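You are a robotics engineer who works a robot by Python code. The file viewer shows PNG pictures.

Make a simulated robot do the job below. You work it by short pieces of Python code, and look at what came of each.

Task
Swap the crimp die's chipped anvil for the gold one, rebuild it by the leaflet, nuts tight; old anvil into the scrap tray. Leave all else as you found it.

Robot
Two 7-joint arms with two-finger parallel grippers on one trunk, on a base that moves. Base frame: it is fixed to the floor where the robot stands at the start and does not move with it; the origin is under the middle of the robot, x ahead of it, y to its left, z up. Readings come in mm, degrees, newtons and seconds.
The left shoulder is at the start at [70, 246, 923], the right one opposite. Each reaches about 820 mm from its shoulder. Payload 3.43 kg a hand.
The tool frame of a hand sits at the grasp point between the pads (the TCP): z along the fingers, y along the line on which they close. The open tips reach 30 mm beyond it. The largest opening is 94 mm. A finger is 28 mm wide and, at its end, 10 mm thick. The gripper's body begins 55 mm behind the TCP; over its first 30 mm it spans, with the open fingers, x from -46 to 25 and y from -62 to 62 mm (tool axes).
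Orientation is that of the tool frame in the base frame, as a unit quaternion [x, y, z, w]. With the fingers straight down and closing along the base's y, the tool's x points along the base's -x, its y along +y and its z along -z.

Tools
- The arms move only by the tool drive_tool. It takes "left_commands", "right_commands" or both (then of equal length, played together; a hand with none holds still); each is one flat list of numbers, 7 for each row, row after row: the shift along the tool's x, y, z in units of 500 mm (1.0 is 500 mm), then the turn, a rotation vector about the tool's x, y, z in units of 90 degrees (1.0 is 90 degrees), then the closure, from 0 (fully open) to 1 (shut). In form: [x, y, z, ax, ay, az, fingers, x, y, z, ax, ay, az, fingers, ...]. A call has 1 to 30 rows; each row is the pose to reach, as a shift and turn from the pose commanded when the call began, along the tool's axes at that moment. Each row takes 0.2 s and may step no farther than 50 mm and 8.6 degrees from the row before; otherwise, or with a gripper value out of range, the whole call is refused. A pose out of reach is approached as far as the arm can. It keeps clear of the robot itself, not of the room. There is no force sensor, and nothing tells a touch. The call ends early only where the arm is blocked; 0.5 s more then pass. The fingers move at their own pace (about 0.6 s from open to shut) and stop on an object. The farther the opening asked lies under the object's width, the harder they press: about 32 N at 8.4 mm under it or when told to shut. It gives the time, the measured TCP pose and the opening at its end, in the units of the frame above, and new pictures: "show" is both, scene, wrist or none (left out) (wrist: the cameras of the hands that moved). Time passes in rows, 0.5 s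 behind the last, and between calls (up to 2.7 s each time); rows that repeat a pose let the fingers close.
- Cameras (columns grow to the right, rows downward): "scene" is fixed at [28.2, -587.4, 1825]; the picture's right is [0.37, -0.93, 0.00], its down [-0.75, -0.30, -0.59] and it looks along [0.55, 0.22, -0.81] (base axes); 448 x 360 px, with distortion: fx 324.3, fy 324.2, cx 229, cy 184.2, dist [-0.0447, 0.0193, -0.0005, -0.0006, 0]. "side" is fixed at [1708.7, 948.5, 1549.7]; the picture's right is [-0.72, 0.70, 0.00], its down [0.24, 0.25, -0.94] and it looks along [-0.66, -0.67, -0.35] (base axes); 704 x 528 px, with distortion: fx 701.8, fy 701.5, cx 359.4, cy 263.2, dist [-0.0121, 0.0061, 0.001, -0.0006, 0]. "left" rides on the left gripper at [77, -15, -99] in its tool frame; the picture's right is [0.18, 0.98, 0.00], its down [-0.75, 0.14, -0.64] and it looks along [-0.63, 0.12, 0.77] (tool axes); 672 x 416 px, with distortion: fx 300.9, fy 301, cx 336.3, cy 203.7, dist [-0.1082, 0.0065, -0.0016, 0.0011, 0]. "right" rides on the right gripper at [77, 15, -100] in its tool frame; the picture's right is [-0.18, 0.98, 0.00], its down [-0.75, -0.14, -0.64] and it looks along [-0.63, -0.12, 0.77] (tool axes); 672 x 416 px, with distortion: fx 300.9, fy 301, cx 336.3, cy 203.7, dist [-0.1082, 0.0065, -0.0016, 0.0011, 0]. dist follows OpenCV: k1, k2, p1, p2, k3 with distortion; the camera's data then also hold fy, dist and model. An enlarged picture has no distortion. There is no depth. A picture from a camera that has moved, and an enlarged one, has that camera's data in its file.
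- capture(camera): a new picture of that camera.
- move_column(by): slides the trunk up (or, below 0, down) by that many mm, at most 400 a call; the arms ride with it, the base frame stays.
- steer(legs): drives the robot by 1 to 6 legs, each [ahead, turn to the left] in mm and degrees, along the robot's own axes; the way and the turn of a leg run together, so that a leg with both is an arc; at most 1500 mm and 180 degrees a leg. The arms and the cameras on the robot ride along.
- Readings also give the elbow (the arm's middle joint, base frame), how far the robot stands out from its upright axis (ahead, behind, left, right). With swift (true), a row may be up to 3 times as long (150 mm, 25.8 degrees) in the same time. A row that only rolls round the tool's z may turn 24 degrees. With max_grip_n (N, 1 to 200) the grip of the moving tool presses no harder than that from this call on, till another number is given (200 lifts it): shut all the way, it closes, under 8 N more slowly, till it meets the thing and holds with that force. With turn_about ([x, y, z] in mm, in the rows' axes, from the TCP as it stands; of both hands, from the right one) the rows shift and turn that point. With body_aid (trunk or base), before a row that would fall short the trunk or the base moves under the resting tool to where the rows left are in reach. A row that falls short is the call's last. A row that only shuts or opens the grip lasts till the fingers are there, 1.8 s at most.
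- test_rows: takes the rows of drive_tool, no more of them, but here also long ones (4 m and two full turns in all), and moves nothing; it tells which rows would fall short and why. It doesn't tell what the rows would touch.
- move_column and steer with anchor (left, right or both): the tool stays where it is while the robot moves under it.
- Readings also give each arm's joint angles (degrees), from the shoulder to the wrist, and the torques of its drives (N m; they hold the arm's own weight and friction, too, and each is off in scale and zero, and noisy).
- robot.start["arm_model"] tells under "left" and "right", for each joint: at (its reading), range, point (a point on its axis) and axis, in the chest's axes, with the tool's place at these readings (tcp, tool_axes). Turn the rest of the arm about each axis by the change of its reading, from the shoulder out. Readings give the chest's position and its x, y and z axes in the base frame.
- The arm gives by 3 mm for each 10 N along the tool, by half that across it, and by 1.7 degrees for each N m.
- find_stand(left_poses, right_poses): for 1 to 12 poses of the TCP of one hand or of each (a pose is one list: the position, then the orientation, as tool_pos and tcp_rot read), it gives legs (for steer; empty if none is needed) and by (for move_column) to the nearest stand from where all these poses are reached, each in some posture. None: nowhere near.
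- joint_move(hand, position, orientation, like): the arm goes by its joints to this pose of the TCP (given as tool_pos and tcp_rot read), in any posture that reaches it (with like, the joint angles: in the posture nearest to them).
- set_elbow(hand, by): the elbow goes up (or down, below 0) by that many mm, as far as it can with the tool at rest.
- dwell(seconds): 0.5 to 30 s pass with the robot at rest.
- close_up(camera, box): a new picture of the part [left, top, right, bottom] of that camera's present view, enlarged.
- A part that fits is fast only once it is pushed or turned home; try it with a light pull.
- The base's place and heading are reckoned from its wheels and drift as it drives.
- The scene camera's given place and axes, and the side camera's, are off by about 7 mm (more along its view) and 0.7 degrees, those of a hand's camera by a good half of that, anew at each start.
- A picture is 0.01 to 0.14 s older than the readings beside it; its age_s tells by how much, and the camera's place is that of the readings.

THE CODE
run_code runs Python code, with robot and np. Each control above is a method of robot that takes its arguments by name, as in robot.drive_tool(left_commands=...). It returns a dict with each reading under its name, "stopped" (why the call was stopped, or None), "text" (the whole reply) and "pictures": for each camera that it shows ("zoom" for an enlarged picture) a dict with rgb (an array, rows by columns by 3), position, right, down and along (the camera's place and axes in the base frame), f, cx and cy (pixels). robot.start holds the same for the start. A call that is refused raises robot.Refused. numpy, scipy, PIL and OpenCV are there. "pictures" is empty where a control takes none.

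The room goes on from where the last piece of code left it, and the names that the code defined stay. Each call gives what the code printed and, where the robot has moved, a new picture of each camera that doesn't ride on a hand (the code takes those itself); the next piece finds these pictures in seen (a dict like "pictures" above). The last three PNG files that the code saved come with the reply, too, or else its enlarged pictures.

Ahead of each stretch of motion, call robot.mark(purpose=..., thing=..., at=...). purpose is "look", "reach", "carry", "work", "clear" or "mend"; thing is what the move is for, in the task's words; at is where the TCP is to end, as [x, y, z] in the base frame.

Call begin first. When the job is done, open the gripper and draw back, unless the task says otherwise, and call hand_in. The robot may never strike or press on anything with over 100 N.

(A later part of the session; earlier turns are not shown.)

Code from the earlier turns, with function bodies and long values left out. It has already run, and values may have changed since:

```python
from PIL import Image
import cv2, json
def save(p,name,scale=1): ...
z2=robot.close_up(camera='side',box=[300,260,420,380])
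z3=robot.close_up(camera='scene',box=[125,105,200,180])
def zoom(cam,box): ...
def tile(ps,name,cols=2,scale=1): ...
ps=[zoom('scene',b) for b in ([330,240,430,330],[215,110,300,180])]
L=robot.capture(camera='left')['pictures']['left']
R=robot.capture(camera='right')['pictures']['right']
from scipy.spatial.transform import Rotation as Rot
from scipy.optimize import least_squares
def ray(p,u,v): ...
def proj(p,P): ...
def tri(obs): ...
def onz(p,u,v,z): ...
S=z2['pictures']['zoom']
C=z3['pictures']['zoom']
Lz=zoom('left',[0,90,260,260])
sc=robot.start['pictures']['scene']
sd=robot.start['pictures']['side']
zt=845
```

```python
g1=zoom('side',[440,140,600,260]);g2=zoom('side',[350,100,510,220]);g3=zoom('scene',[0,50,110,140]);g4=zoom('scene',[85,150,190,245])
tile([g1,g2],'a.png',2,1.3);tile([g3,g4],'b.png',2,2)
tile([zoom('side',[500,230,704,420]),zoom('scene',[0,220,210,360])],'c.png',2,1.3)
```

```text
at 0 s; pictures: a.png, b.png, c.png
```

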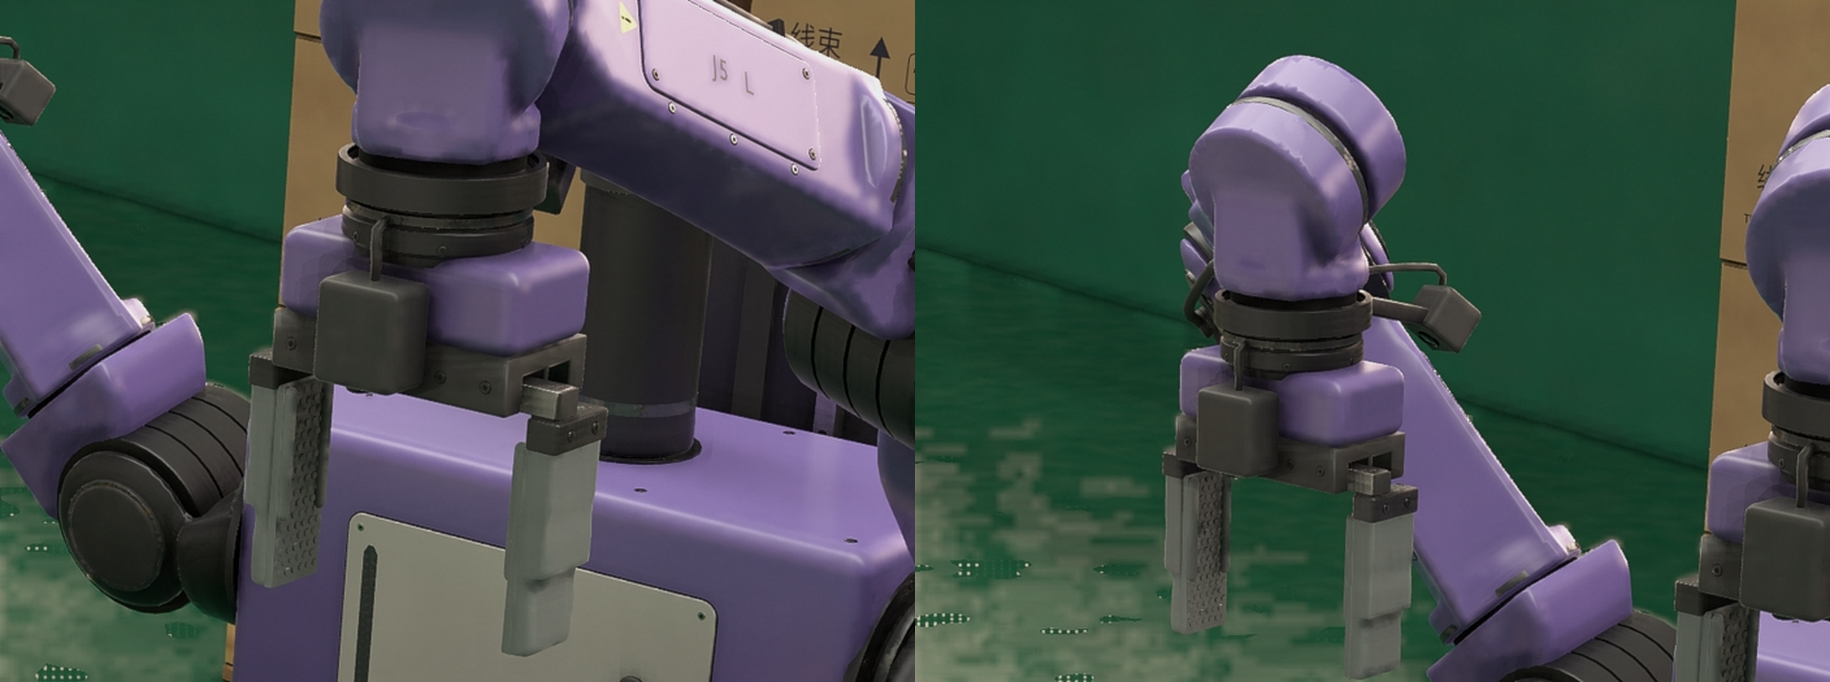

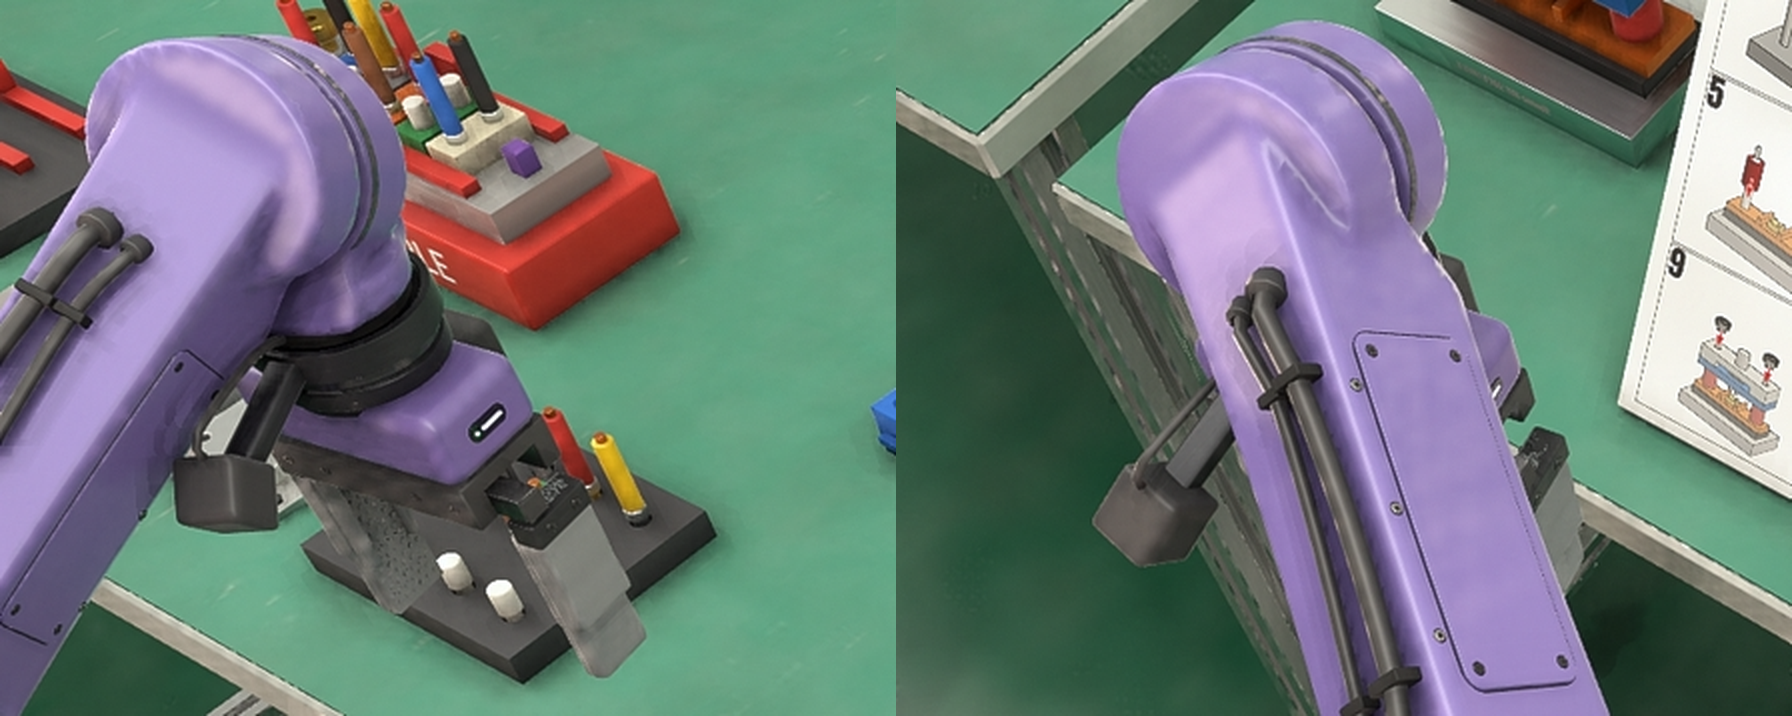

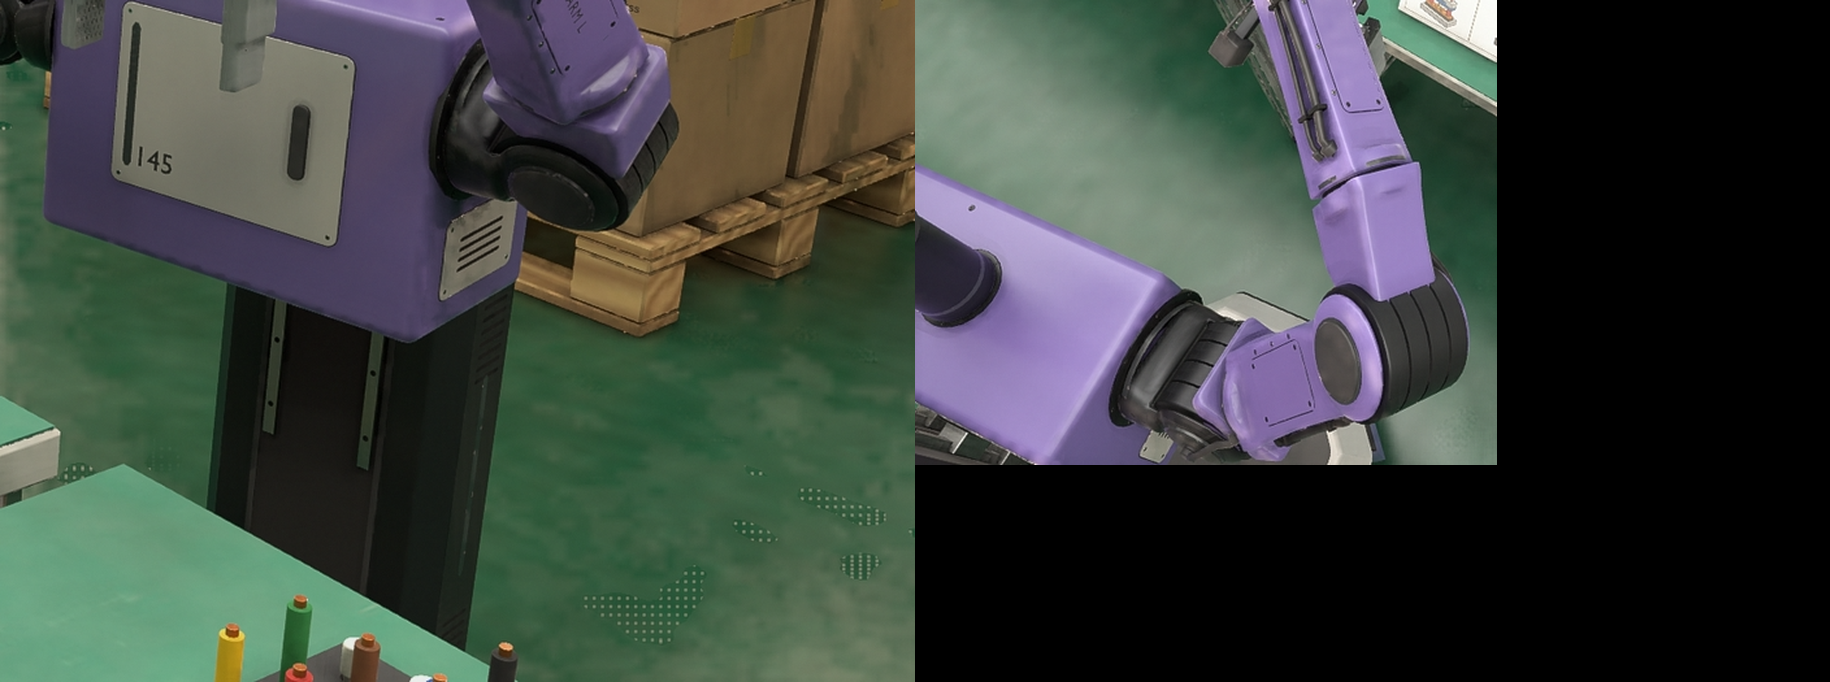

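```python
def ony(p,u,v,y):
    o,d=ray(p,u,v);return o+d*(y-o[1])/d[1]
print('chest bottom FL',ony(sd,1170/2,650/2,177),'bottom FR',ony(sd,960/2,580/2,-177),'topFR',ony(sd,965/2,420/2,-177))
print('chest bottom back L',ony(sd,1222/2,620/2,177))
for z in (150,250,350): print('base corner',onz(sc,352/3,922/3,z),onz(sc,400/3,945/3,z),onz(sc,497/3,1075/3,z))
AM=robot.start['arm_model']
def fk(hand,q,full=False):
    m=AM[hand];R=np.eye(3);t=np.zeros(3);pts=[];axs=[]
    for i in range(7):
        p=np.array(m['point'][i]);a=np.array(m['axis'][i]);a=a/np.linalg.norm(a)
        pts.append(R@p+t);axs.append(R@a)
        Ri=Rot.from_rotvec(a*np.radians(q[i]-m['at'][i])).as_matrix()
        t=R@(p-Ri@p)+t;R=R@Ri
    P=R@np.array(m['tcp'])+t;T=R@np.array(m['tool_axes']).T
    return (P,T,np.array(pts),np.array(axs)) if full else (P,T)
def ik(hand,P,T,q0,w=0.02):
    m=AM[hand];lo,hi=np.array(m['range']).T
    def f(q):
        p,t=fk(hand,q);return np.r_[p-P,300*Rot.from_matrix(t@T.T).as_rotvec(),w*(q-q0)]
    r=least_squares(f,np.clip(q0,lo+1,hi-1),bounds=(lo,hi),max_nfev=60)
    return r.x,np.linalg.norm(r.fun[:6])
print(fk('left',robot.start['left_joint angles']))
m=AM['left'];pt=np.array(m['point'])
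print(np.linalg.norm(pt[3]-pt[1]),np.linalg.norm(pt[5]-pt[3]))
for q4 in (2,10,20,40,60):
    q=np.array(m['at']);q[3]=q4;P,T,pts,ax=fk('left',q,True);print(q4,np.linalg.norm(pts[5]-pts[1]))
t1=zoom('right',[400,20,672,200]);t2=zoom('right',[0,20,272,200]);t3=zoom('scene',[0,120,130,230]);t4=zoom('scene',[280,270,448,360])
tile([t1,t2,t3,t4],'a.png',2,1.3)
```

```text
chest bottom FL [135.76 177.   767.22] bottom FR [ 109.27 -177.    752.9 ] topFR [ 121.99 -177.   1001.62]
chest bottom back L [ -5.89 177.   765.48]
base corner [242.9  105.51 150.  ] [241.25  10.67 150.  ] [ 129.19 -231.    150.  ]
base corner [230.08  64.14 250.  ] [228.53 -25.04 250.  ] [ 123.16 -252.28  250.  ]
base corner [217.27  22.77 350.  ] [215.81 -60.74 350.  ] [ 117.13 -273.56  350.  ]
(array([549.24, 205.73, 193.59]), array([[-1.,  0.,  0.],
       [ 0.,  1.,  0.],
       [-0.,  0., -1.]]))
291.0666933883023 335.7308594693077
2 624.9107851725815
10 626.7776184504203
20 624.8392206865304
40 606.8212713407227
60 570.4729764945856
at 0 s; pictures: a.png
```

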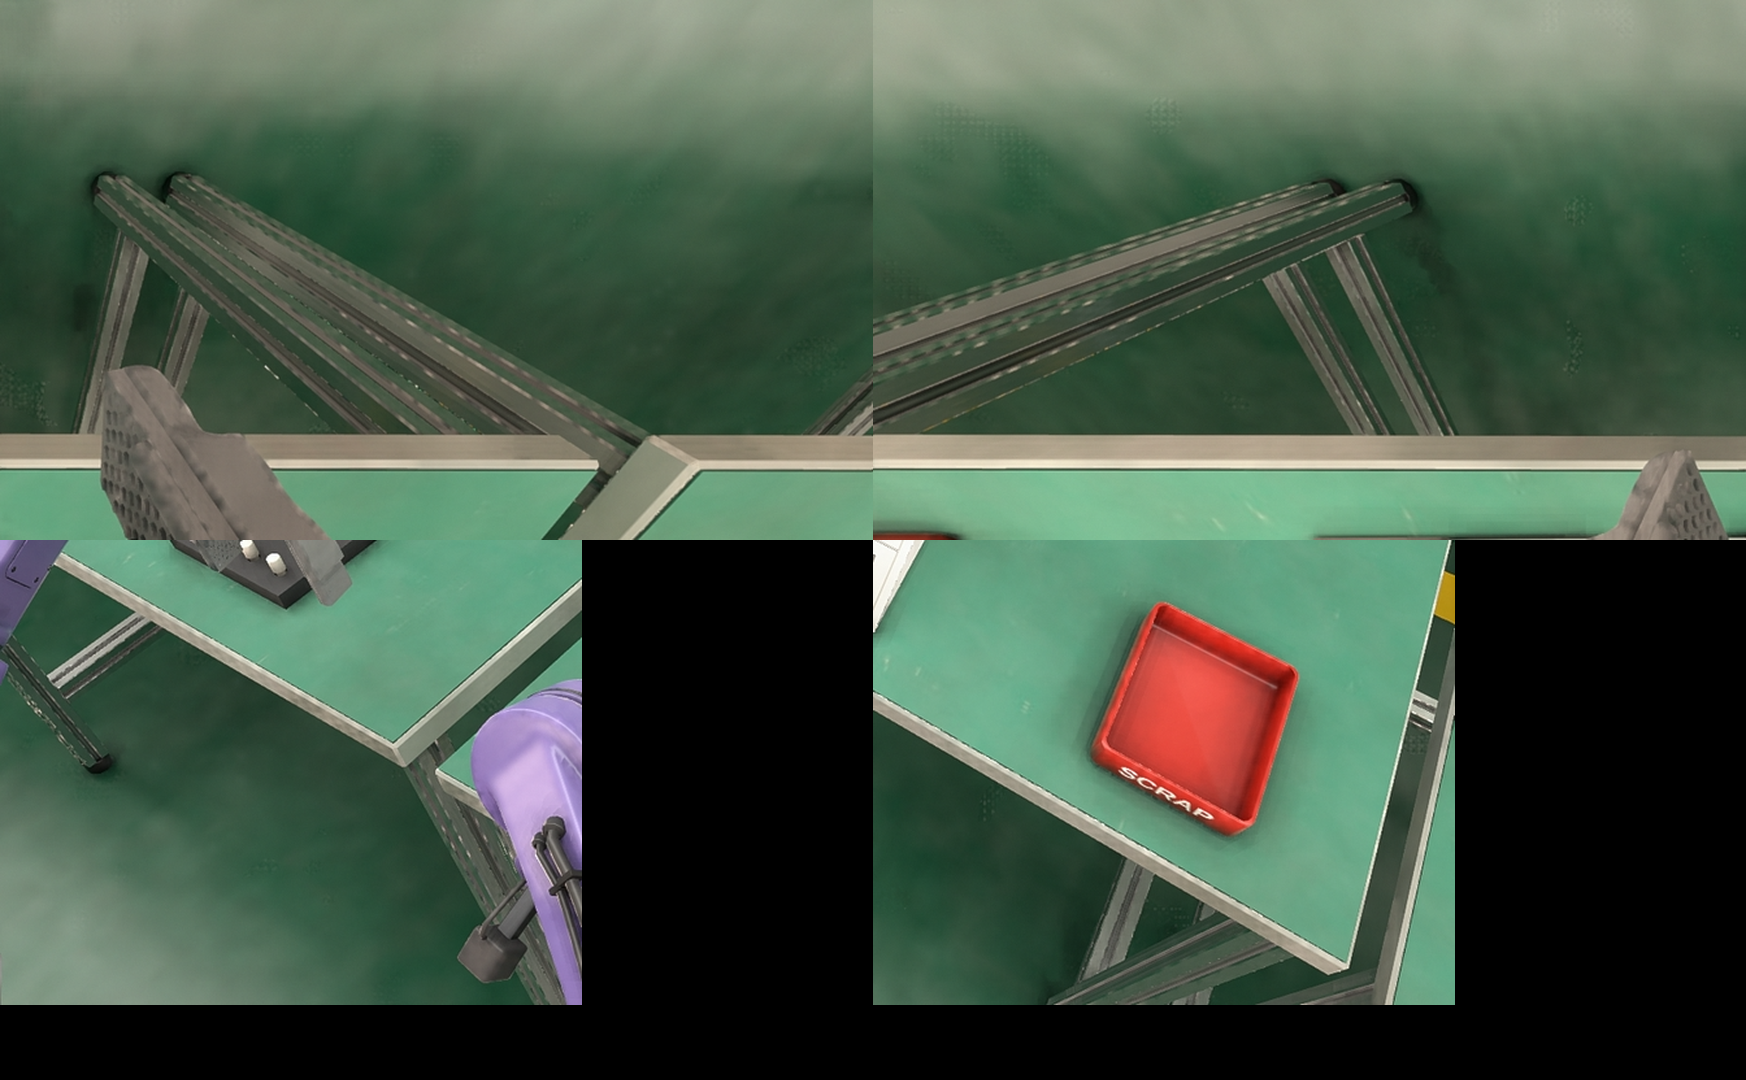

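```python
def Rz(d): return Rot.from_euler('z',d,degrees=True).as_matrix()
def Tdown(ang):
    # tool axes (columns) with fingers down and tool x at heading ang
    x=np.array([np.cos(np.radians(ang)),np.sin(np.radians(ang)),0]);z=np.array([0,0,-1.]);return np.stack([x,np.cross(z,x),z],1)
def segdist(p1,p2,q1,q2):
    s=np.linspace(0,1,40)[:,None];A=p1+(p2-p1)*s;B=q1+(q2-q1)*np.linspace(0,1,80)[:,None]
    return np.min(np.linalg.norm(A[:,None]-B[None],axis=2))
LT1=np.array([-22,-170,1114.]);LT2=np.array([-22,-590,1114.]);LB1=np.array([-172,-165,845.])
rng=np.random.default_rng(0)
def evalstand(hand,ca,cb,h,zc,pts):
    Rr=Rz(h);c=np.array([ca,cb,zc])
    for n,P,ang in pts:
        Pl=Rr.T@(np.array(P)-c);Tl=Rr.T@Tdown(ang);out=[]
        for k in range(8):
            q0=np.array(AM[hand]['at'])+rng.normal(0,30,7);q0[0]-=30
            q,e=ik(hand,Pl,Tl,q0,0.002)
            if e<1.5:
                _,_,pp,_=fk(hand,q,True);el=Rr@pp[3]+c;wr=Rr@pp[5]+c
                out.append((int(el[2]),int(min(segdist(el,wr,LT1,LT2),segdist(el,wr,LT1,LB1))),int(q[3]),int(q[6])))
        print('  ',n,sorted(out)[::max(1,len(out)//4)])
ptsL=[('nutR',(0,-55,1010),90),('black',(0,0,900),90),('gold',(147,-249,905),90),('pocket',(150,-300,900),90),('rear',(230,40,880),90)]
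for st in [(-420,-170,-10,1200),(-440,-140,-20,1200)]:
    print(st);evalstand('left',*st,ptsL);evalstand('right',*st,[('die',(0,0,905),90),('tray',(-94,-866,900),150)])
```

```text
(-420, -170, -10, 1200)
   nutR [(1248, 145, 127, 16), (1257, 145, 127, 15), (1408, 145, 127, -10), (1457, 145, 127, -39)]
   black [(1183, 172, 127, 6), (1207, 172, 127, 5), (1246, 172, 127, 3), (1282, 172, 127, 0), (1405, 169, 127, -97), (1405, 172, 127, -50)]
   gold [(1178, 106, 64, 0), (1222, 107, 64, -6), (1258, 105, 64, -15), (1278, 102, 64, -25), (1283, 101, 64, -28), (1286, 100, 64, -31)]
   pocket [(1099, 62, 48, 3), (1195, 76, 48, -6), (1225, 79, 48, -15), (1233, 80, 48, -18)]
   rear [(1162, 305, 66, -30), (1171, 304, 66, -31), (1178, 304, 66, -32), (1179, 304, 66, -32), (1241, 294, 66, -44), (1249, 291, 66, -46), (1259, 286, 66, -50)]
   die []
   tray [(1193, 277, 70, 31), (1201, 276, 70, 30), (1219, 275, 70, 27), (1259, 270, 70, 18)]
(-440, -140, -20, 1200)
   nutR [(1221, 145, 131, 23), (1295, 145, 131, 14), (1415, 145, 131, -8), (1434, 145, 131, -16)]
   black [(1189, 172, 130, 10), (1265, 172, 130, 6), (1270, 172, 130, 5), (1301, 172, 130, 3), (1401, 164, 130, -118), (1406, 172, 130, -35), (1410, 172, 130, -59)]
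   gold [(1203, 116, 68, 1), (1225, 116, 68, -2), (1248, 115, 68, -7), (1263, 114, 68, -11)]
   pocket [(1196, 89, 53, -2), (1205, 90, 53, -4), (1212, 90, 53, -5), (1221, 91, 53, -7), (1238, 91, 53, -13), (1240, 91, 53, -14)]
   rear [(1151, 313, 73, -25), (1183, 312, 73, -28), (1227, 308, 73, -35), (1228, 307, 73, -35), (1258, 177, 73, -97), (1258, 300, 73, -42), (1293, 276, 73, -62)]
   die []
   tray [(1179, 260, 40, 21), (1190, 258, 40, 19), (1195, 257, 40, 17), (1209, 253, 40, 13)]
at 0 s; pictures: none, as the robot has not moved
```

```python
YAW=-10.;D0=np.array([741,-37,0.])
def tb(P): return Rz(-YAW)@(np.array(P,float)-D0)
def bt(p): return Rz(YAW)@np.array(p,float)+D0
print('leg feet',tb(onz(t1,105/1.3,187/1.3,0)),tb(onz(t1,178/1.3,187/1.3,0)),tb(onz(t2,(1400-873)/1.3,195/1.3,0)))
st=(-395,-190,-5,1200)
evalstand('left',*st,ptsL+[('nutL',(0,55,1010),90),('nutLup',(0,55,1060),90),('die_hi',(0,0,1060),90),('r2',(180,-105,880),90)])
evalstand('right',*st,[('die',(0,0,905),-90),('diehi',(0,0,1050),-90),('tray',(-94,-866,900),-150)])
print(bt((-395,-190,0)))
help(robot.mark)
```

```text
leg feet [-163.71  145.84    0.  ] [-162.49  258.83    0.  ] [ -177.9  -1004.51     0.  ]
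   nutR [(1291, 145, 129, 10), (1333, 145, 129, 4), (1360, 145, 129, 0), (1371, 145, 129, -2)]
   black [(1202, 172, 128, 4), (1222, 172, 128, 3), (1228, 172, 128, 3), (1246, 172, 128, 2), (1329, 172, 128, -4), (1345, 172, 128, -7)]
   gold [(1108, 103, 68, 8), (1250, 110, 68, -10), (1263, 109, 68, -14), (1267, 109, 68, -15)]
   pocket [(1124, 73, 53, 4), (1203, 84, 53, -5), (1221, 86, 53, -9), (1238, 87, 53, -15)]
   rear [(1177, 304, 68, -32), (1201, 302, 68, -35), (1201, 302, 68, -35), (1222, 299, 68, -39), (1283, 266, 68, -65)]
   nutL [(1206, 241, 133, 2), (1218, 241, 133, 0), (1230, 241, 133, 0), (1231, 241, 133, 0), (1429, 241, 133, -36), (1463, 241, 133, -59), (1468, 241, 133, -68)]
   nutLup [(1229, 263, 132, 4), (1235, 263, 132, 3), (1251, 263, 132, 1), (1323, 263, 132, -10)]
   die_hi [(1229, 218, 131, 14), (1237, 218, 131, 13), (1327, 218, 131, -1), (1446, 218, 131, -30), (1449, 218, 131, -32), (1449, 218, 131, -32), (1451, 218, 131, -33)]
   r2 [(1125, 196, 77, -6), (1258, 187, 77, -24), (1274, 183, 77, -29)]
   die [(1117, 19, 60, 22), (1117, 19, 60, 22), (1117, 19, 60, 22), (1117, 19, 60, 22)]
   diehi [(1212, 111, 63, 30), (1251, 133, 63, 23), (1261, 138, 63, 21), (1261, 138, 63, 21)]
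   tray [(1112, 279, 83, -18), (1136, 280, 83, -19), (1167, 280, 83, -22), (1173, 280, 83, -23)]
[ 319.01 -155.52    0.  ]
Help on function call in module __main__:

call(**given)
at 0 s; pictures: none, as the robot has not moved
```

```python
def ik_el(hand,P,T,q0,elz):
    m=AM[hand];lo,hi=np.array(m['range']).T
    def f(q):
        p,t,pp,_=fk(hand,q,True);return np.r_[p-P,300*Rot.from_matrix(t@T.T).as_rotvec(),0.05*(pp[3][2]-elz)]
    r=least_squares(f,np.clip(q0,lo+1,hi-1),bounds=(lo,hi),max_nfev=100)
    return r.x,np.linalg.norm(r.fun[:6])
def scan(hand,st,P,ang,q0):
    ca,cb,h,zc=st;Rr=Rz(h);c=np.array([ca,cb,zc]);Pl=Rr.T@(np.array(P)-c);Tl=Rr.T@Tdown(ang)
    for ez in (-100,-50,0,50,100,200):
        q,e=ik_el(hand,Pl,Tl,np.array(q0,float),ez)
        _,_,pp,_=fk(hand,q,True);el=Rr@pp[3]+c;wr=Rr@pp[5]+c
        print(round(e,1),el.round(),int(min(segdist(el,wr,LT1,LT2),segdist(el,wr,LT1,LB1))),q.round())
for st in [(-395,-190,-5,1200),(-395,-160,-3,1230)]:
    scan('right',st,(0,0,905),-90,[110,10,40,60,12,-130,20])
    print()
```

```text
0.9 [ -97. -322. 1111.] 19 [  69.  -23.   92.   60.  -77. -108.   23.]
1.1 [ -91. -323. 1129.] 21 [  74.  -23.   87.   60.  -72. -103.   21.]
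1.8 [ -88. -323. 1139.] 22 [  77.  -23.   84.   61.  -69. -100.   21.]
2.4 [ -86. -323. 1146.] 23 [ 79. -23.  82.  61. -68. -98.  20.]
3.0 [ -85. -324. 1151.] 23 [ 80. -23.  81.  61. -66. -97.  20.]
4.0 [ -84. -324. 1158.] 24 [ 82. -23.  79.  62. -65. -95.  19.]

0.0 [ -78. -325. 1130.] 15 [  69.  -14.   88.   69.  -78. -104.   24.]
0.0 [ -66. -318. 1180.] 28 [ 81. -16.  75.  69. -67. -90.  20.]
0.0 [ -69. -300. 1230.] 53 [ 93. -20.  63.  69. -55. -77.  14.]
0.2 [ -75. -287. 1253.] 66 [ 99. -23.  57.  69. -48. -70.  10.]
0.4 [ -75. -287. 1253.] 66 [ 99. -23.  57.  69. -48. -70.  10.]
1.0 [ -75. -287. 1254.] 67 [ 99. -23.  57.  70. -47. -70.  10.]
at 0 s; pictures: none, as the robot has not moved
```

```python
r=robot.capture(camera='right');print(r['text'],r['pictures']['right']['position'])
st=(-410,-140,-12,1200)
evalstand('left',*st,ptsL[:4])
tgt=bt((st[0],st[1],0));print(tgt)
def simlegs(legs,x=-4.7,y=-3.3,h=0.1):
    for d,t in legs:
        for k in range(100):
            h+=t/200;x+=d/100*np.cos(np.radians(h));y+=d/100*np.sin(np.radians(h));h+=t/200
    return np.array([x,y,h])
f=lambda p:simlegs([[60,p[0]],[p[1],p[2]]])-np.array([tgt[0],tgt[1],YAW+st[2]])
sol=least_squares(f,[-30,280,10]).x;print(sol)
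```

```text
taken [ 290.9 -191.6 1162.6]
   nutR [(1198, 145, 129, 28), (1289, 145, 129, 17), (1324, 145, 129, 12), (1361, 145, 129, 6), (1369, 145, 129, 4), (1387, 145, 129, 1), (1464, 145, 129, -43)]
   black [(1150, 172, 129, 14), (1232, 172, 129, 10), (1325, 172, 129, 3), (1397, 172, 129, -19)]
   gold [(1128, 111, 63, 8), (1200, 114, 63, 0), (1251, 112, 63, -10), (1285, 103, 63, -29)]
   pocket [(1134, 76, 46, 3), (1183, 82, 46, -2), (1236, 82, 46, -19), (1241, 81, 46, -24)]
[ 312.92 -103.68    0.  ]
[-17.12 274.32  -4.98]
at 0 s; pictures: none, as the robot has not moved
```

```python
robot.mark(purpose='reach',thing="crimp die's nuts",at=[750,17,1012])
r=robot.move_column(by=280);print(r['text'])
r=robot.steer(legs=[[60,-17.1],[274,-5.0]]);print(r['text'])
last=r
L=robot.capture(camera='left')['pictures']['left'];R=robot.capture(camera='right')['pictures']['right']
print(L['position'],R['position'])
tile([L,R],'c.png',2,1.4)
```

```text
t: 4.0
left_tool_pos: [550.5, 206.1, 1395.7]
left_tcp_rot: [0.001, 1.0, 0.0, 0.0]
left_width: 94.3
left_joint angles: [145.5, 2.0, 18.9, 33.4, 48.3, -149.7, 70.8]
left_joint torques: [14.54, 2.52, 1.98, -6.63, -0.13, 0.2, -0.22]
left_elbow: [256.4, 245.5, 1425.5]
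right_tool_pos: [370.7, -208.6, 1341.5]
right_tcp_rot: [-0.002, 1.0, 0.001, 0.001]
right_width: 93.8
right_joint angles: [169.5, 41.3, 49.8, 100.3, 12.4, -130.7, 92.0]
right_joint torques: [8.02, -3.76, 4.84, -5.59, 0.05, -0.02, -0.02]
right_elbow: [128.6, -418.8, 1428.8]
trunk travel left (down, up): [-783.0, 57.0]
robot x, y, heading: [-4.7, -3.3, 0.1]
stands out: [606.0, 272.0, 310.0, 500.0]
chest position: [0.3, 0.6, 1202.8]
chest axes: [[1.0, 0.0, -0.0003], [0.0, 1.0, 0.0], [0.0003, 0.0, 1.0]]
t: 7.4
left_tool_pos: [912.5, -116.1, 1396.4]
left_tcp_rot: [0.191, 0.982, 0.001, 0.0]
left_width: 94.3
left_joint angles: [145.7, 2.0, 18.9, 33.6, 48.2, -149.7, 70.8]
left_joint torques: [14.35, 2.08, 1.83, -7.02, 0.03, 0.05, -0.17]
left_elbow: [658.1, 32.7, 1427.5]
right_tool_pos: [591.9, -434.4, 1341.7]
right_tcp_rot: [0.189, 0.982, 0.001, 0.0]
right_width: 93.8
right_joint angles: [169.7, 41.3, 49.7, 100.3, 12.5, -130.7, 92.0]
right_joint torques: [8.18, -4.06, 4.92, -5.64, 0.1, -0.05, 0.05]
right_elbow: [286.7, -540.3, 1425.2]
trunk travel left (down, up): [-783.0, 57.0]
robot x, y, heading: [327.9, -103.8, -22.0]
stands out: [607.0, 272.0, 310.0, 500.0]
chest position: [326.0, -103.0, 1202.5]
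chest axes: [[0.9276, -0.3736, -0.0014], [0.3736, 0.9276, 0.0], [0.0013, -0.0005, 1.0]]
[ 835.1 -102.8 1493.8] [ 523.4 -392.4 1443.2]
at 7 s; pictures: scene, side, c.png
```

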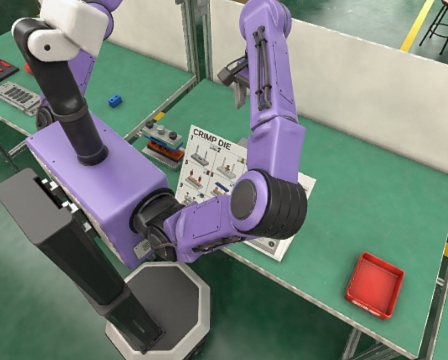

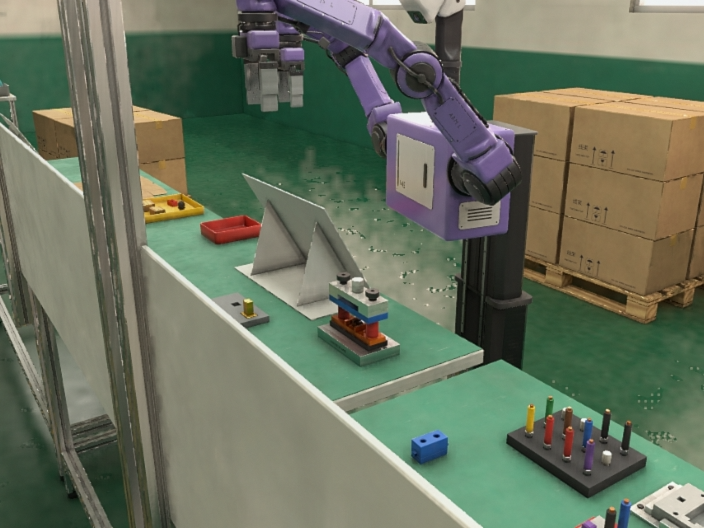

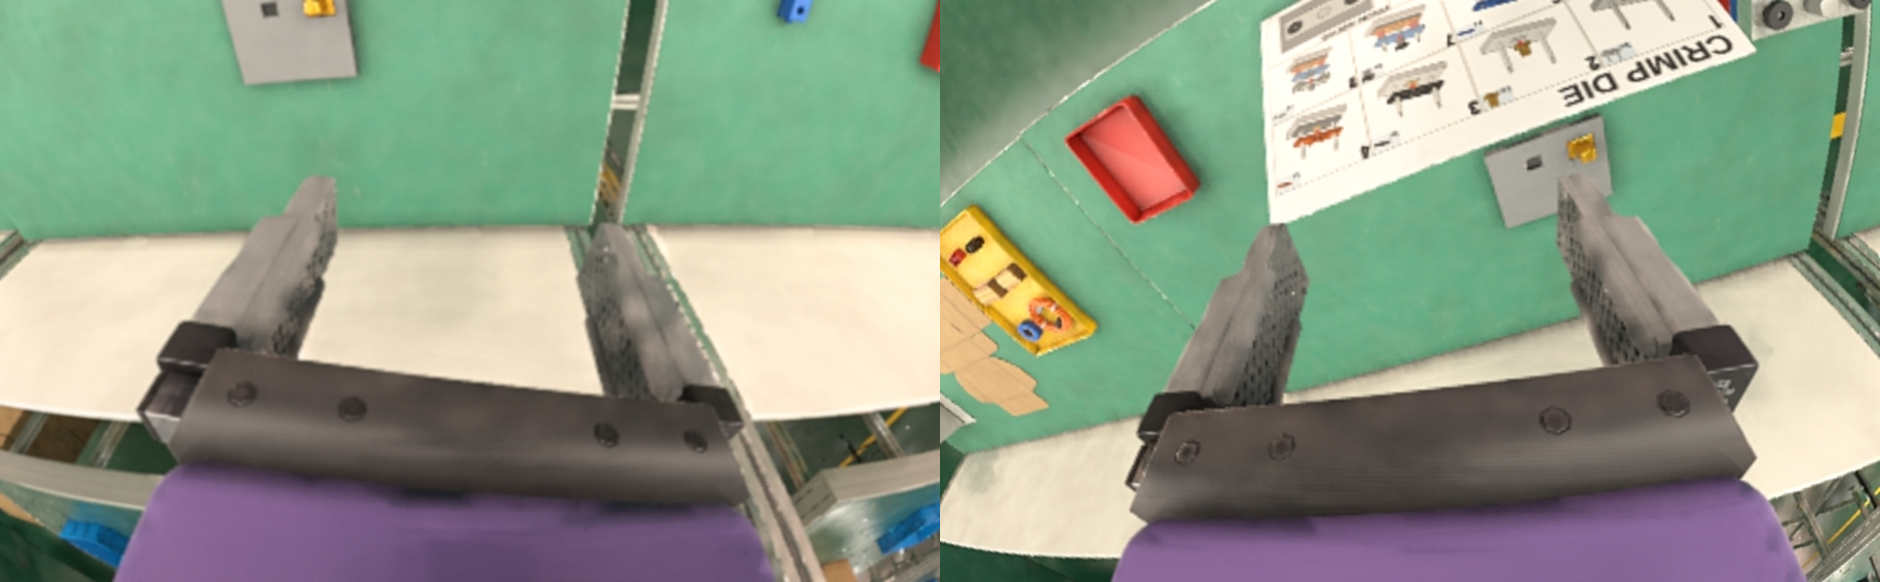

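```python
f1=zoom('left',[130,110,290,270]);f2=zoom('left',[380,140,540,300])
def ov(p,pts=(),lines=(),scale=2,name=None,grid=0):
    im=cv2.resize(np.asarray(p['rgb']).astype(np.uint8),None,fx=scale,fy=scale,interpolation=cv2.INTER_CUBIC)
    im=np.ascontiguousarray(im)
    S_=lambda uv:(int(round(((uv[0]+.5)*scale-.5)*16)),int(round(((uv[1]+.5)*scale-.5)*16)))
    for A,B in lines:
        s=np.linspace(0,1,12)[:,None];uv=proj(p,np.array(A)+(np.array(B)-np.array(A))*s)
        if np.abs(uv).max()>2e4: continue
        for k in range(11): cv2.line(im,S_(uv[k]),S_(uv[k+1]),(255,0,255),1,cv2.LINE_AA,4)
    for P in pts:
        cv2.circle(im,S_(proj(p,P)[0]),48,(255,0,0),1,cv2.LINE_AA,4)
    if name: Image.fromarray(im).save(name)
    return {'rgb':im}
def box(x0,x1,y0,y1,z0,z1,R=np.eye(3),t=np.zeros(3)):
    V=np.array([[x,y,z] for x in (x0,x1) for y in (y0,y1) for z in (z0,z1)])@R.T+t
    return [(V[i],V[j]) for i in range(8) for j in range(i+1,8) if bin(i^j).count('1')==1]
def toolcam(p,hand='left'):
    # the picture with its camera put at the nominal place in the tool frame
    q=dict(p);q.update(CAM[hand]);return q
Tl0=Rot.from_quat(robot.start['left_tcp_rot']).as_matrix()
def camR(p): return np.stack([p['right'],p['down'],p['along']],1)
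R1=Tl0.T@camR(Lz);Tl1=Rot.from_quat(last['left_tcp_rot']).as_matrix();R2=Tl1.T@camR(L)
print(np.array2string(R1,precision=4),np.array2string(R2,precision=4))
print(Tl0.T@(Lz['position']-np.array(robot.start['left_tool_pos'])),Tl1.T@(L['position']-np.array(last['left_tool_pos'])))
Rm=Rot.from_matrix([R1,R2]).mean().as_matrix()
CAM={'left':dict(position=np.array([77,-15,-99.]),right=Rm[:,0],down=Rm[:,1],along=Rm[:,2])}
fl=box(-14,14,-57,-47,0,30)+box(-14,14,47,57,0,30)+box(-14,14,-62,-47,-55,0)+box(-14,14,47,62,-55,0)
tile([ov(toolcam(f1),lines=fl),ov(toolcam(f2),lines=fl)],'a.png',1)
h1=zoom('left',[150,0,270,70]);h2=zoom('right',[380,70,500,170]);tile([h1,h2],'b.png',2,1.4)
```

```text
[[ 0.1835 -0.7542 -0.6305]
 [ 0.983   0.1408  0.1177]
 [ 0.     -0.6414  0.7673]] [[ 0.1829 -0.7527 -0.6324]
 [ 0.9831  0.1406  0.1171]
 [ 0.0008 -0.6431  0.7658]]
[ 77.87 -15.16 -98.76] [ 76.78 -16.49 -97.4 ]
at 7 s; pictures: a.png, b.png
```

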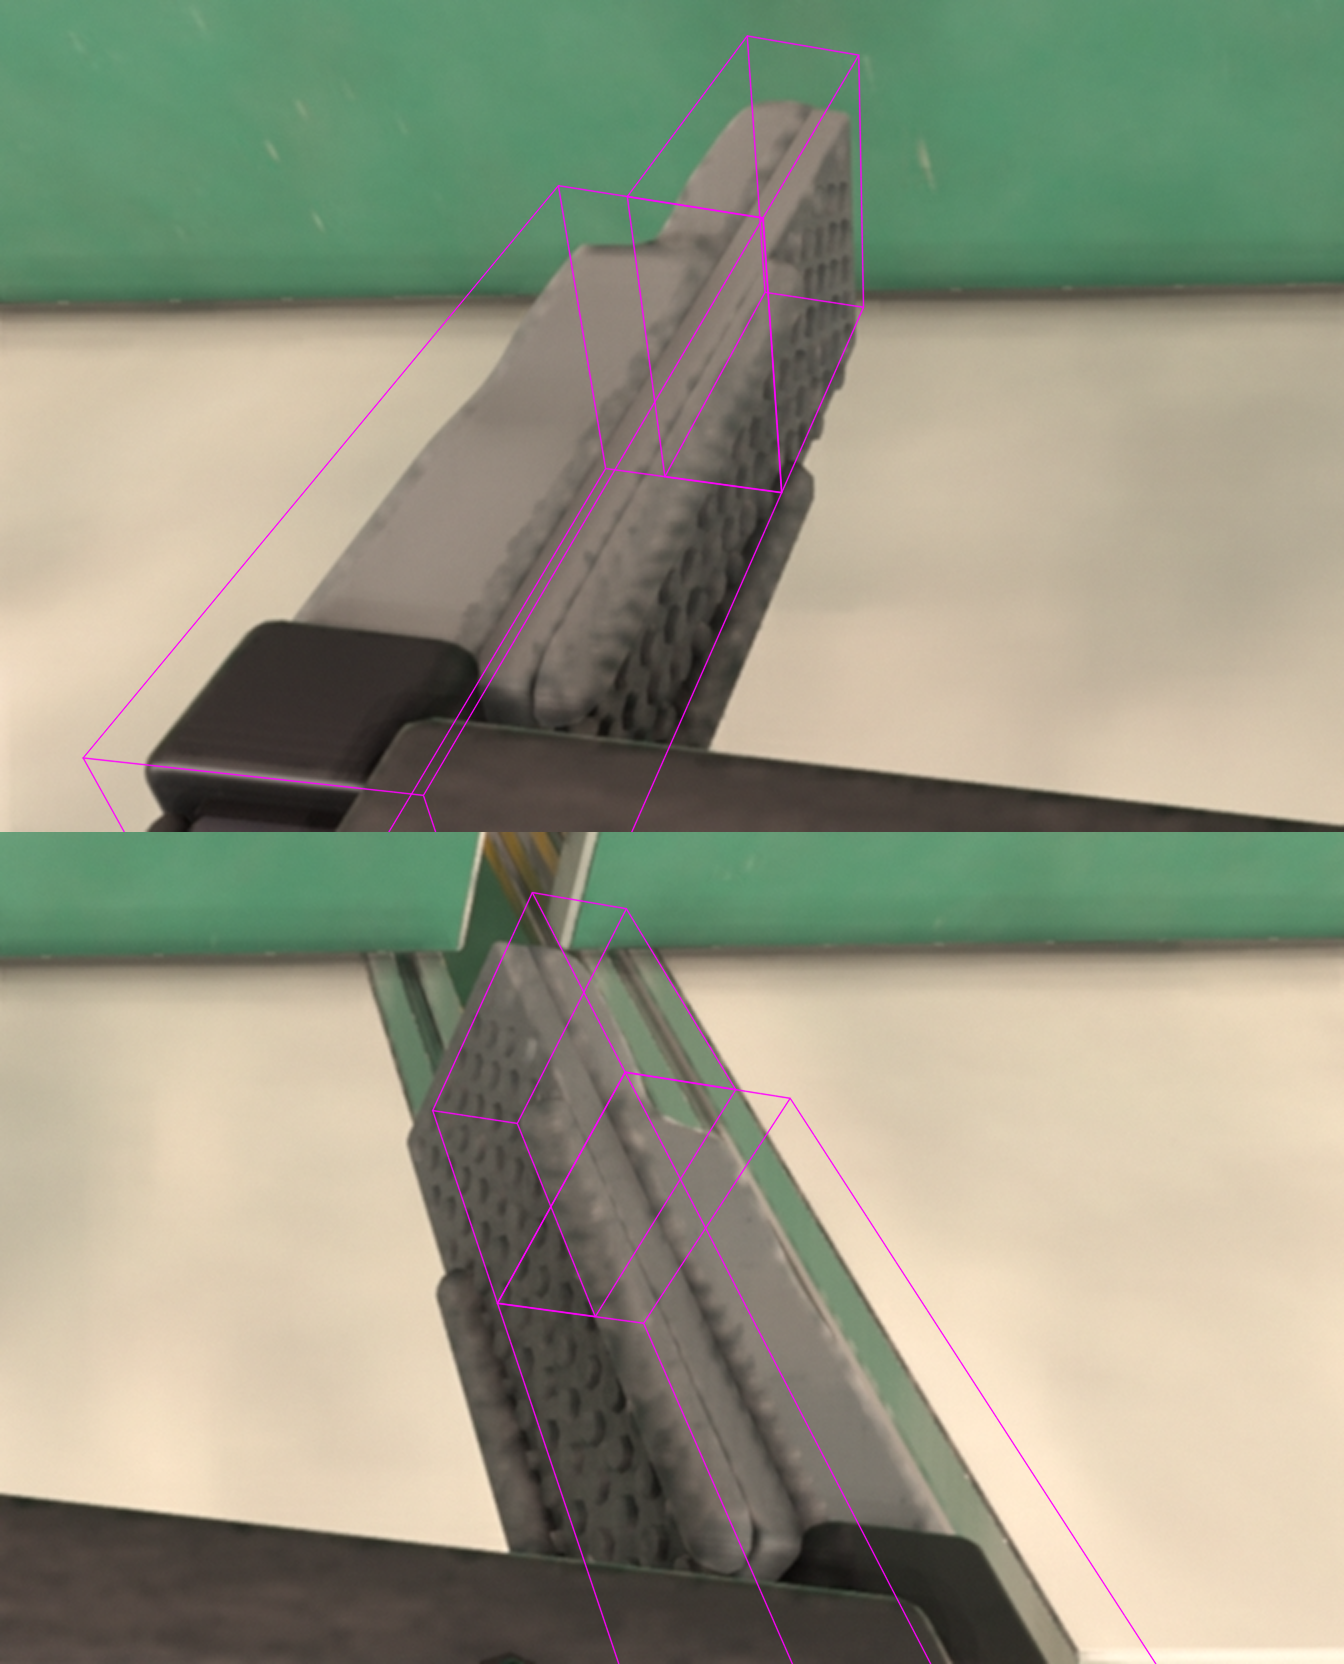

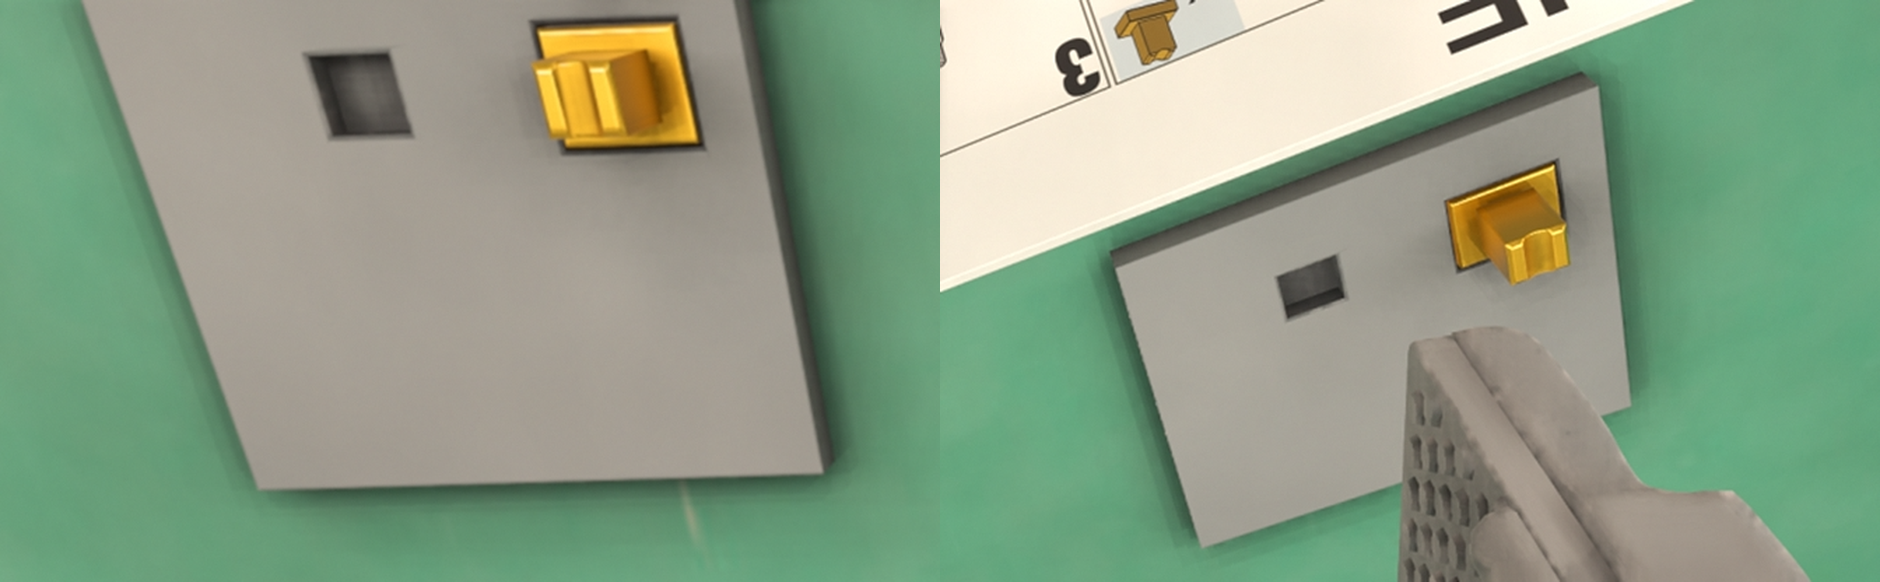

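```python
from scipy.spatial.transform import Slerp
cpos=np.array([326.9,-103.4,1202.7])
cmd={'left':[cpos+Rz(-22)@np.array([549.4,206.0,193.5]),Tdown(158),0.0],
     'right':[cpos+Rz(-22)@np.array([370.0,-207.8,139.3]),Tdown(158.2),0.0]}
print(cmd['left'][0],cmd['right'][0])
LOG=[];VIEWS={}
def cl(w): return float(np.clip(1-w/94.,0,1))
def mkrows(hand,poses):
    P0,T0,_=cmd[hand];rows=[];prev=np.zeros(3)
    for P,T,c in poses:
        rv=Rot.from_matrix(T0.T@T).as_rotvec();n=np.linalg.norm(rv)
        if n>1e-6:
            alt=rv*(1-2*np.pi/n)
            if np.linalg.norm(alt-prev)<np.linalg.norm(rv-prev): rv=alt
        prev=rv
        rows+=list(T0.T@(np.array(P)-P0)/500)+list(rv/(np.pi/2))+[float(c)]
    return [float(x) for x in rows]
def yawof(T): return np.degrees(np.arctan2(T[1,0],T[0,0]))
def report(r,hand):
    P=np.array(r[hand+'_tool_pos']);T=Rot.from_quat(r[hand+'_tcp_rot']).as_matrix()
    print(hand,'t',r['t'],'cmd(tb)',tb(cmd[hand][0]).round(1),'yaw %.1f'%yawof(cmd[hand][1]),'err',(Rz(-YAW)@(P-cmd[hand][0])).round(1),'rot err',np.degrees(Rot.from_matrix(T@cmd[hand][1].T).as_rotvec()).round(2),'w',r[hand+'_width'])
    print('   q',r[hand+'_joint angles'],'tau',r[hand+'_joint torques'],'elbow',tb(r[hand+'_elbow']).round(),'chest z',r['chest position'][2],'STOP' if r['stopped'] else '',r['stopped'] or '')
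def run(left=None,right=None,quiet=False,**kw):
    global last
    n=max(len(left or []),len(right or []))
    if left: left=list(left)+[left[-1]]*(n-len(left))
    if right: right=list(right)+[right[-1]]*(n-len(right))
    for s in range(0,n,30):
        args=dict(kw)
        if left: args['left_commands']=mkrows('left',left[s:s+30])
        if right: args['right_commands']=mkrows('right',right[s:s+30])
        r=robot.drive_tool(**args);last=r
        for h,ps in (('left',left),('right',right)):
            if ps:
                P,T,c=ps[s:s+30][-1];cmd[h]=[np.array(P,float),np.array(T),c]
                LOG.append((h,cmd[h][0].copy(),cmd[h][1].copy(),{k:v for k,v in r.items() if k!='pictures'}))
                if not quiet or r['stopped']: report(r,h)
        if r['stopped']:
            print(r['text']);raise RuntimeError('stopped')
    return r
def path(hand,wps,v=40,w=8.0,start=None,ease=True,rad=0):
    """wps: (P,T,c[,v]); P in the base frame. straight pieces, corners rounded by rad, eased ends"""
    P,T,c=start or cmd[hand];pts=[(np.array(P,float),T,c)];cost=[0.]
    for wp in wps:
        P2,T2,c2=np.array(wp[0],float),wp[1],wp[2];vv=wp[3] if len(wp)>3 else v
        ang=np.degrees(Rot.from_matrix(pts[-1][1].T@T2).magnitude())
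        cost.append(cost[-1]+max(np.linalg.norm(P2-pts[-1][0])/vv,ang/w,1e-3));pts.append((P2,T2,c2))
    cost=np.array(cost);tot=cost[-1];n=max(1,int(np.ceil(tot+(1.0 if ease and tot>2 else 0))))
    s=np.arange(1,n+1,dtype=float)
    if ease and n>3:
        st_=np.ones(n);st_[0]=st_[-1]=0.5;s=np.cumsum(st_)
    s=s/s[-1]*tot;s[-1]=tot
    sl=Slerp(cost,Rot.from_matrix([p[1] for p in pts]));PP=np.array([p[0] for p in pts]);cc=np.array([p[2] for p in pts])
    pos=lambda t:np.array([np.interp(t,cost,PP[:,k]) for k in range(3)])
    out=[]
    for t in s:
        t=min(t,tot);h=min(rad,t,tot-t)
        Pm=np.mean([pos(u) for u in np.linspace(t-h,t+h,9)],0) if h>0 else pos(t)
        out.append((Pm,sl(t).as_matrix(),float(np.interp(t,cost,cc))))
    return out
def view(name,boxes,hand='left'):
    full=robot.capture(camera=hand)['pictures'][hand]
    V=dict(hand=hand,P=cmd[hand][0].copy(),T=cmd[hand][1].copy(),full=full,z=[zoom(hand,b) for b in boxes],r={k:v for k,v in last.items() if k!='pictures'})
    VIEWS[name]=V;return V
robot.mark(purpose='reach',thing="crimp die's left nut",at=[750,17,1012])
run(path('left',[(bt((40,40,1240)),Tdown(80),cl(80))]))
V=view('v1',[]);save(V['full'],'a.png',2)
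```

```text
[ 913.46 -118.21 1396.2 ] [ 592.11 -434.67 1342.  ]
left t 10.3 cmd(tb) [  40.   40. 1240.] yaw 80.0 err [-1.6  1.5 -0.7] rot err [-0.18 -0.15 -0.14] w 80.3
   q [163.1, 57.4, 46.2, 113.7, -9.4, -121.0, 7.8] tau [7.85, -5.17, 6.86, -5.28, -0.02, 0.1, -0.22] elbow [-160.  301. 1362.] chest z 1202.1
at 10 s; pictures: scene, side, a.png
```

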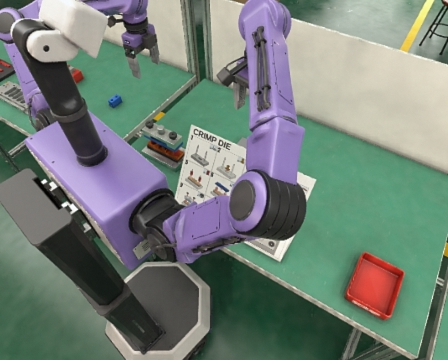

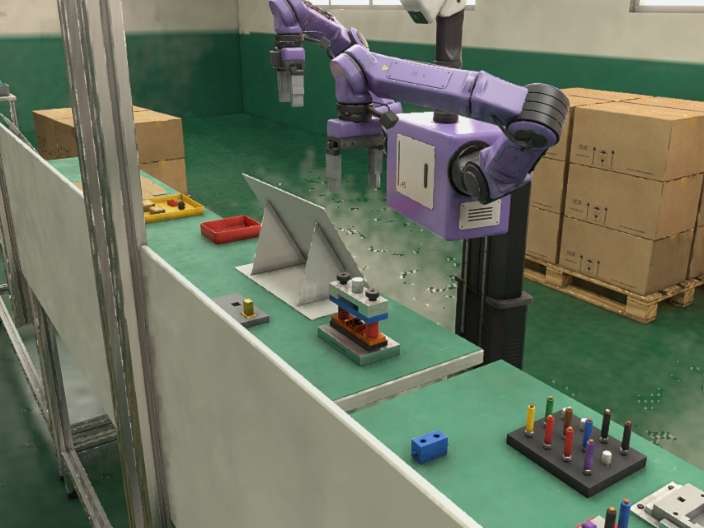

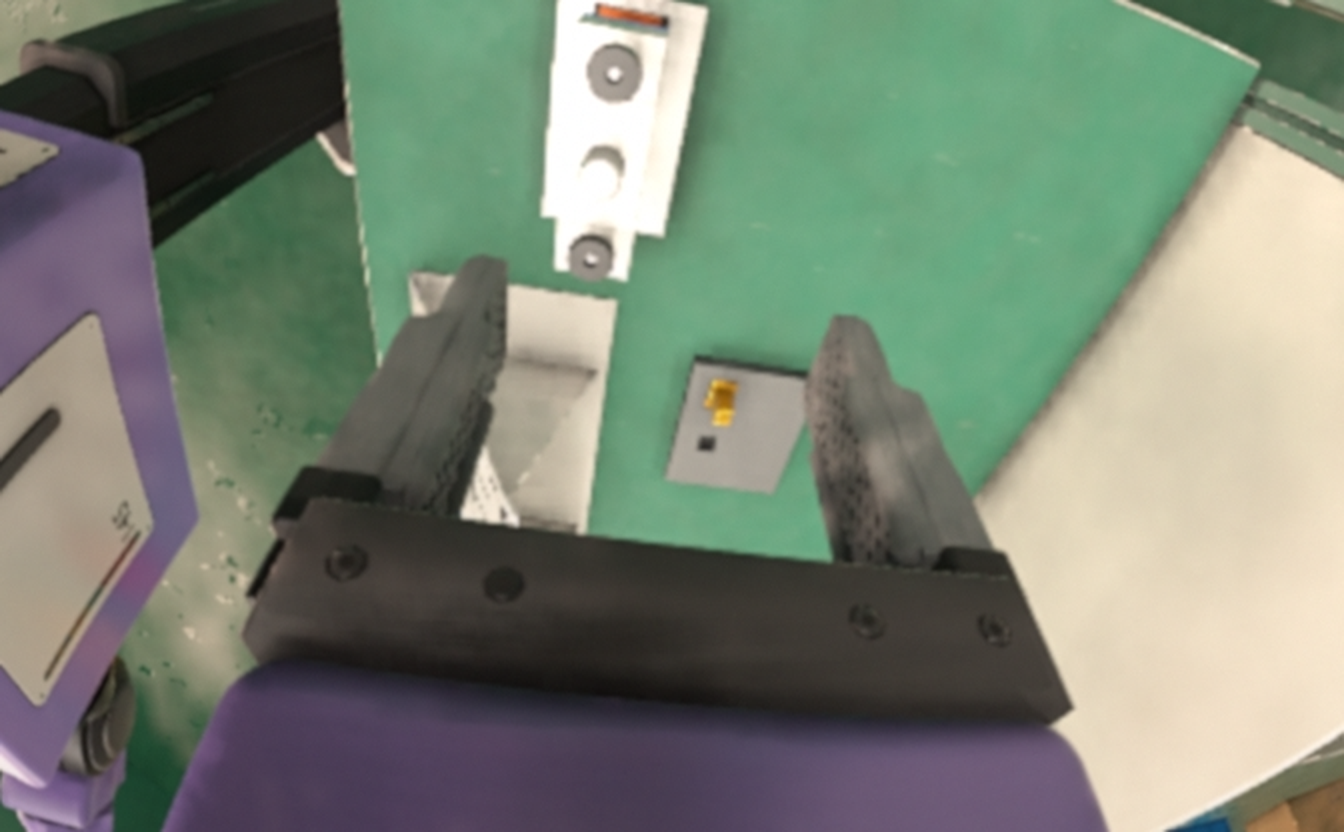

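```python
V=view('v1',[[240,0,380,75],[230,75,370,150],[320,170,430,255],[140,110,290,280],[380,140,530,300]])
tile(V['z'][:2],'a.png',1,2);tile(V['z'][2:],'b.png',2,1.3)
rz=zoom('right',[540,0,672,70]);save(rz,'c.png',2)
```

```text
at 10 s; pictures: a.png, b.png, c.png
```

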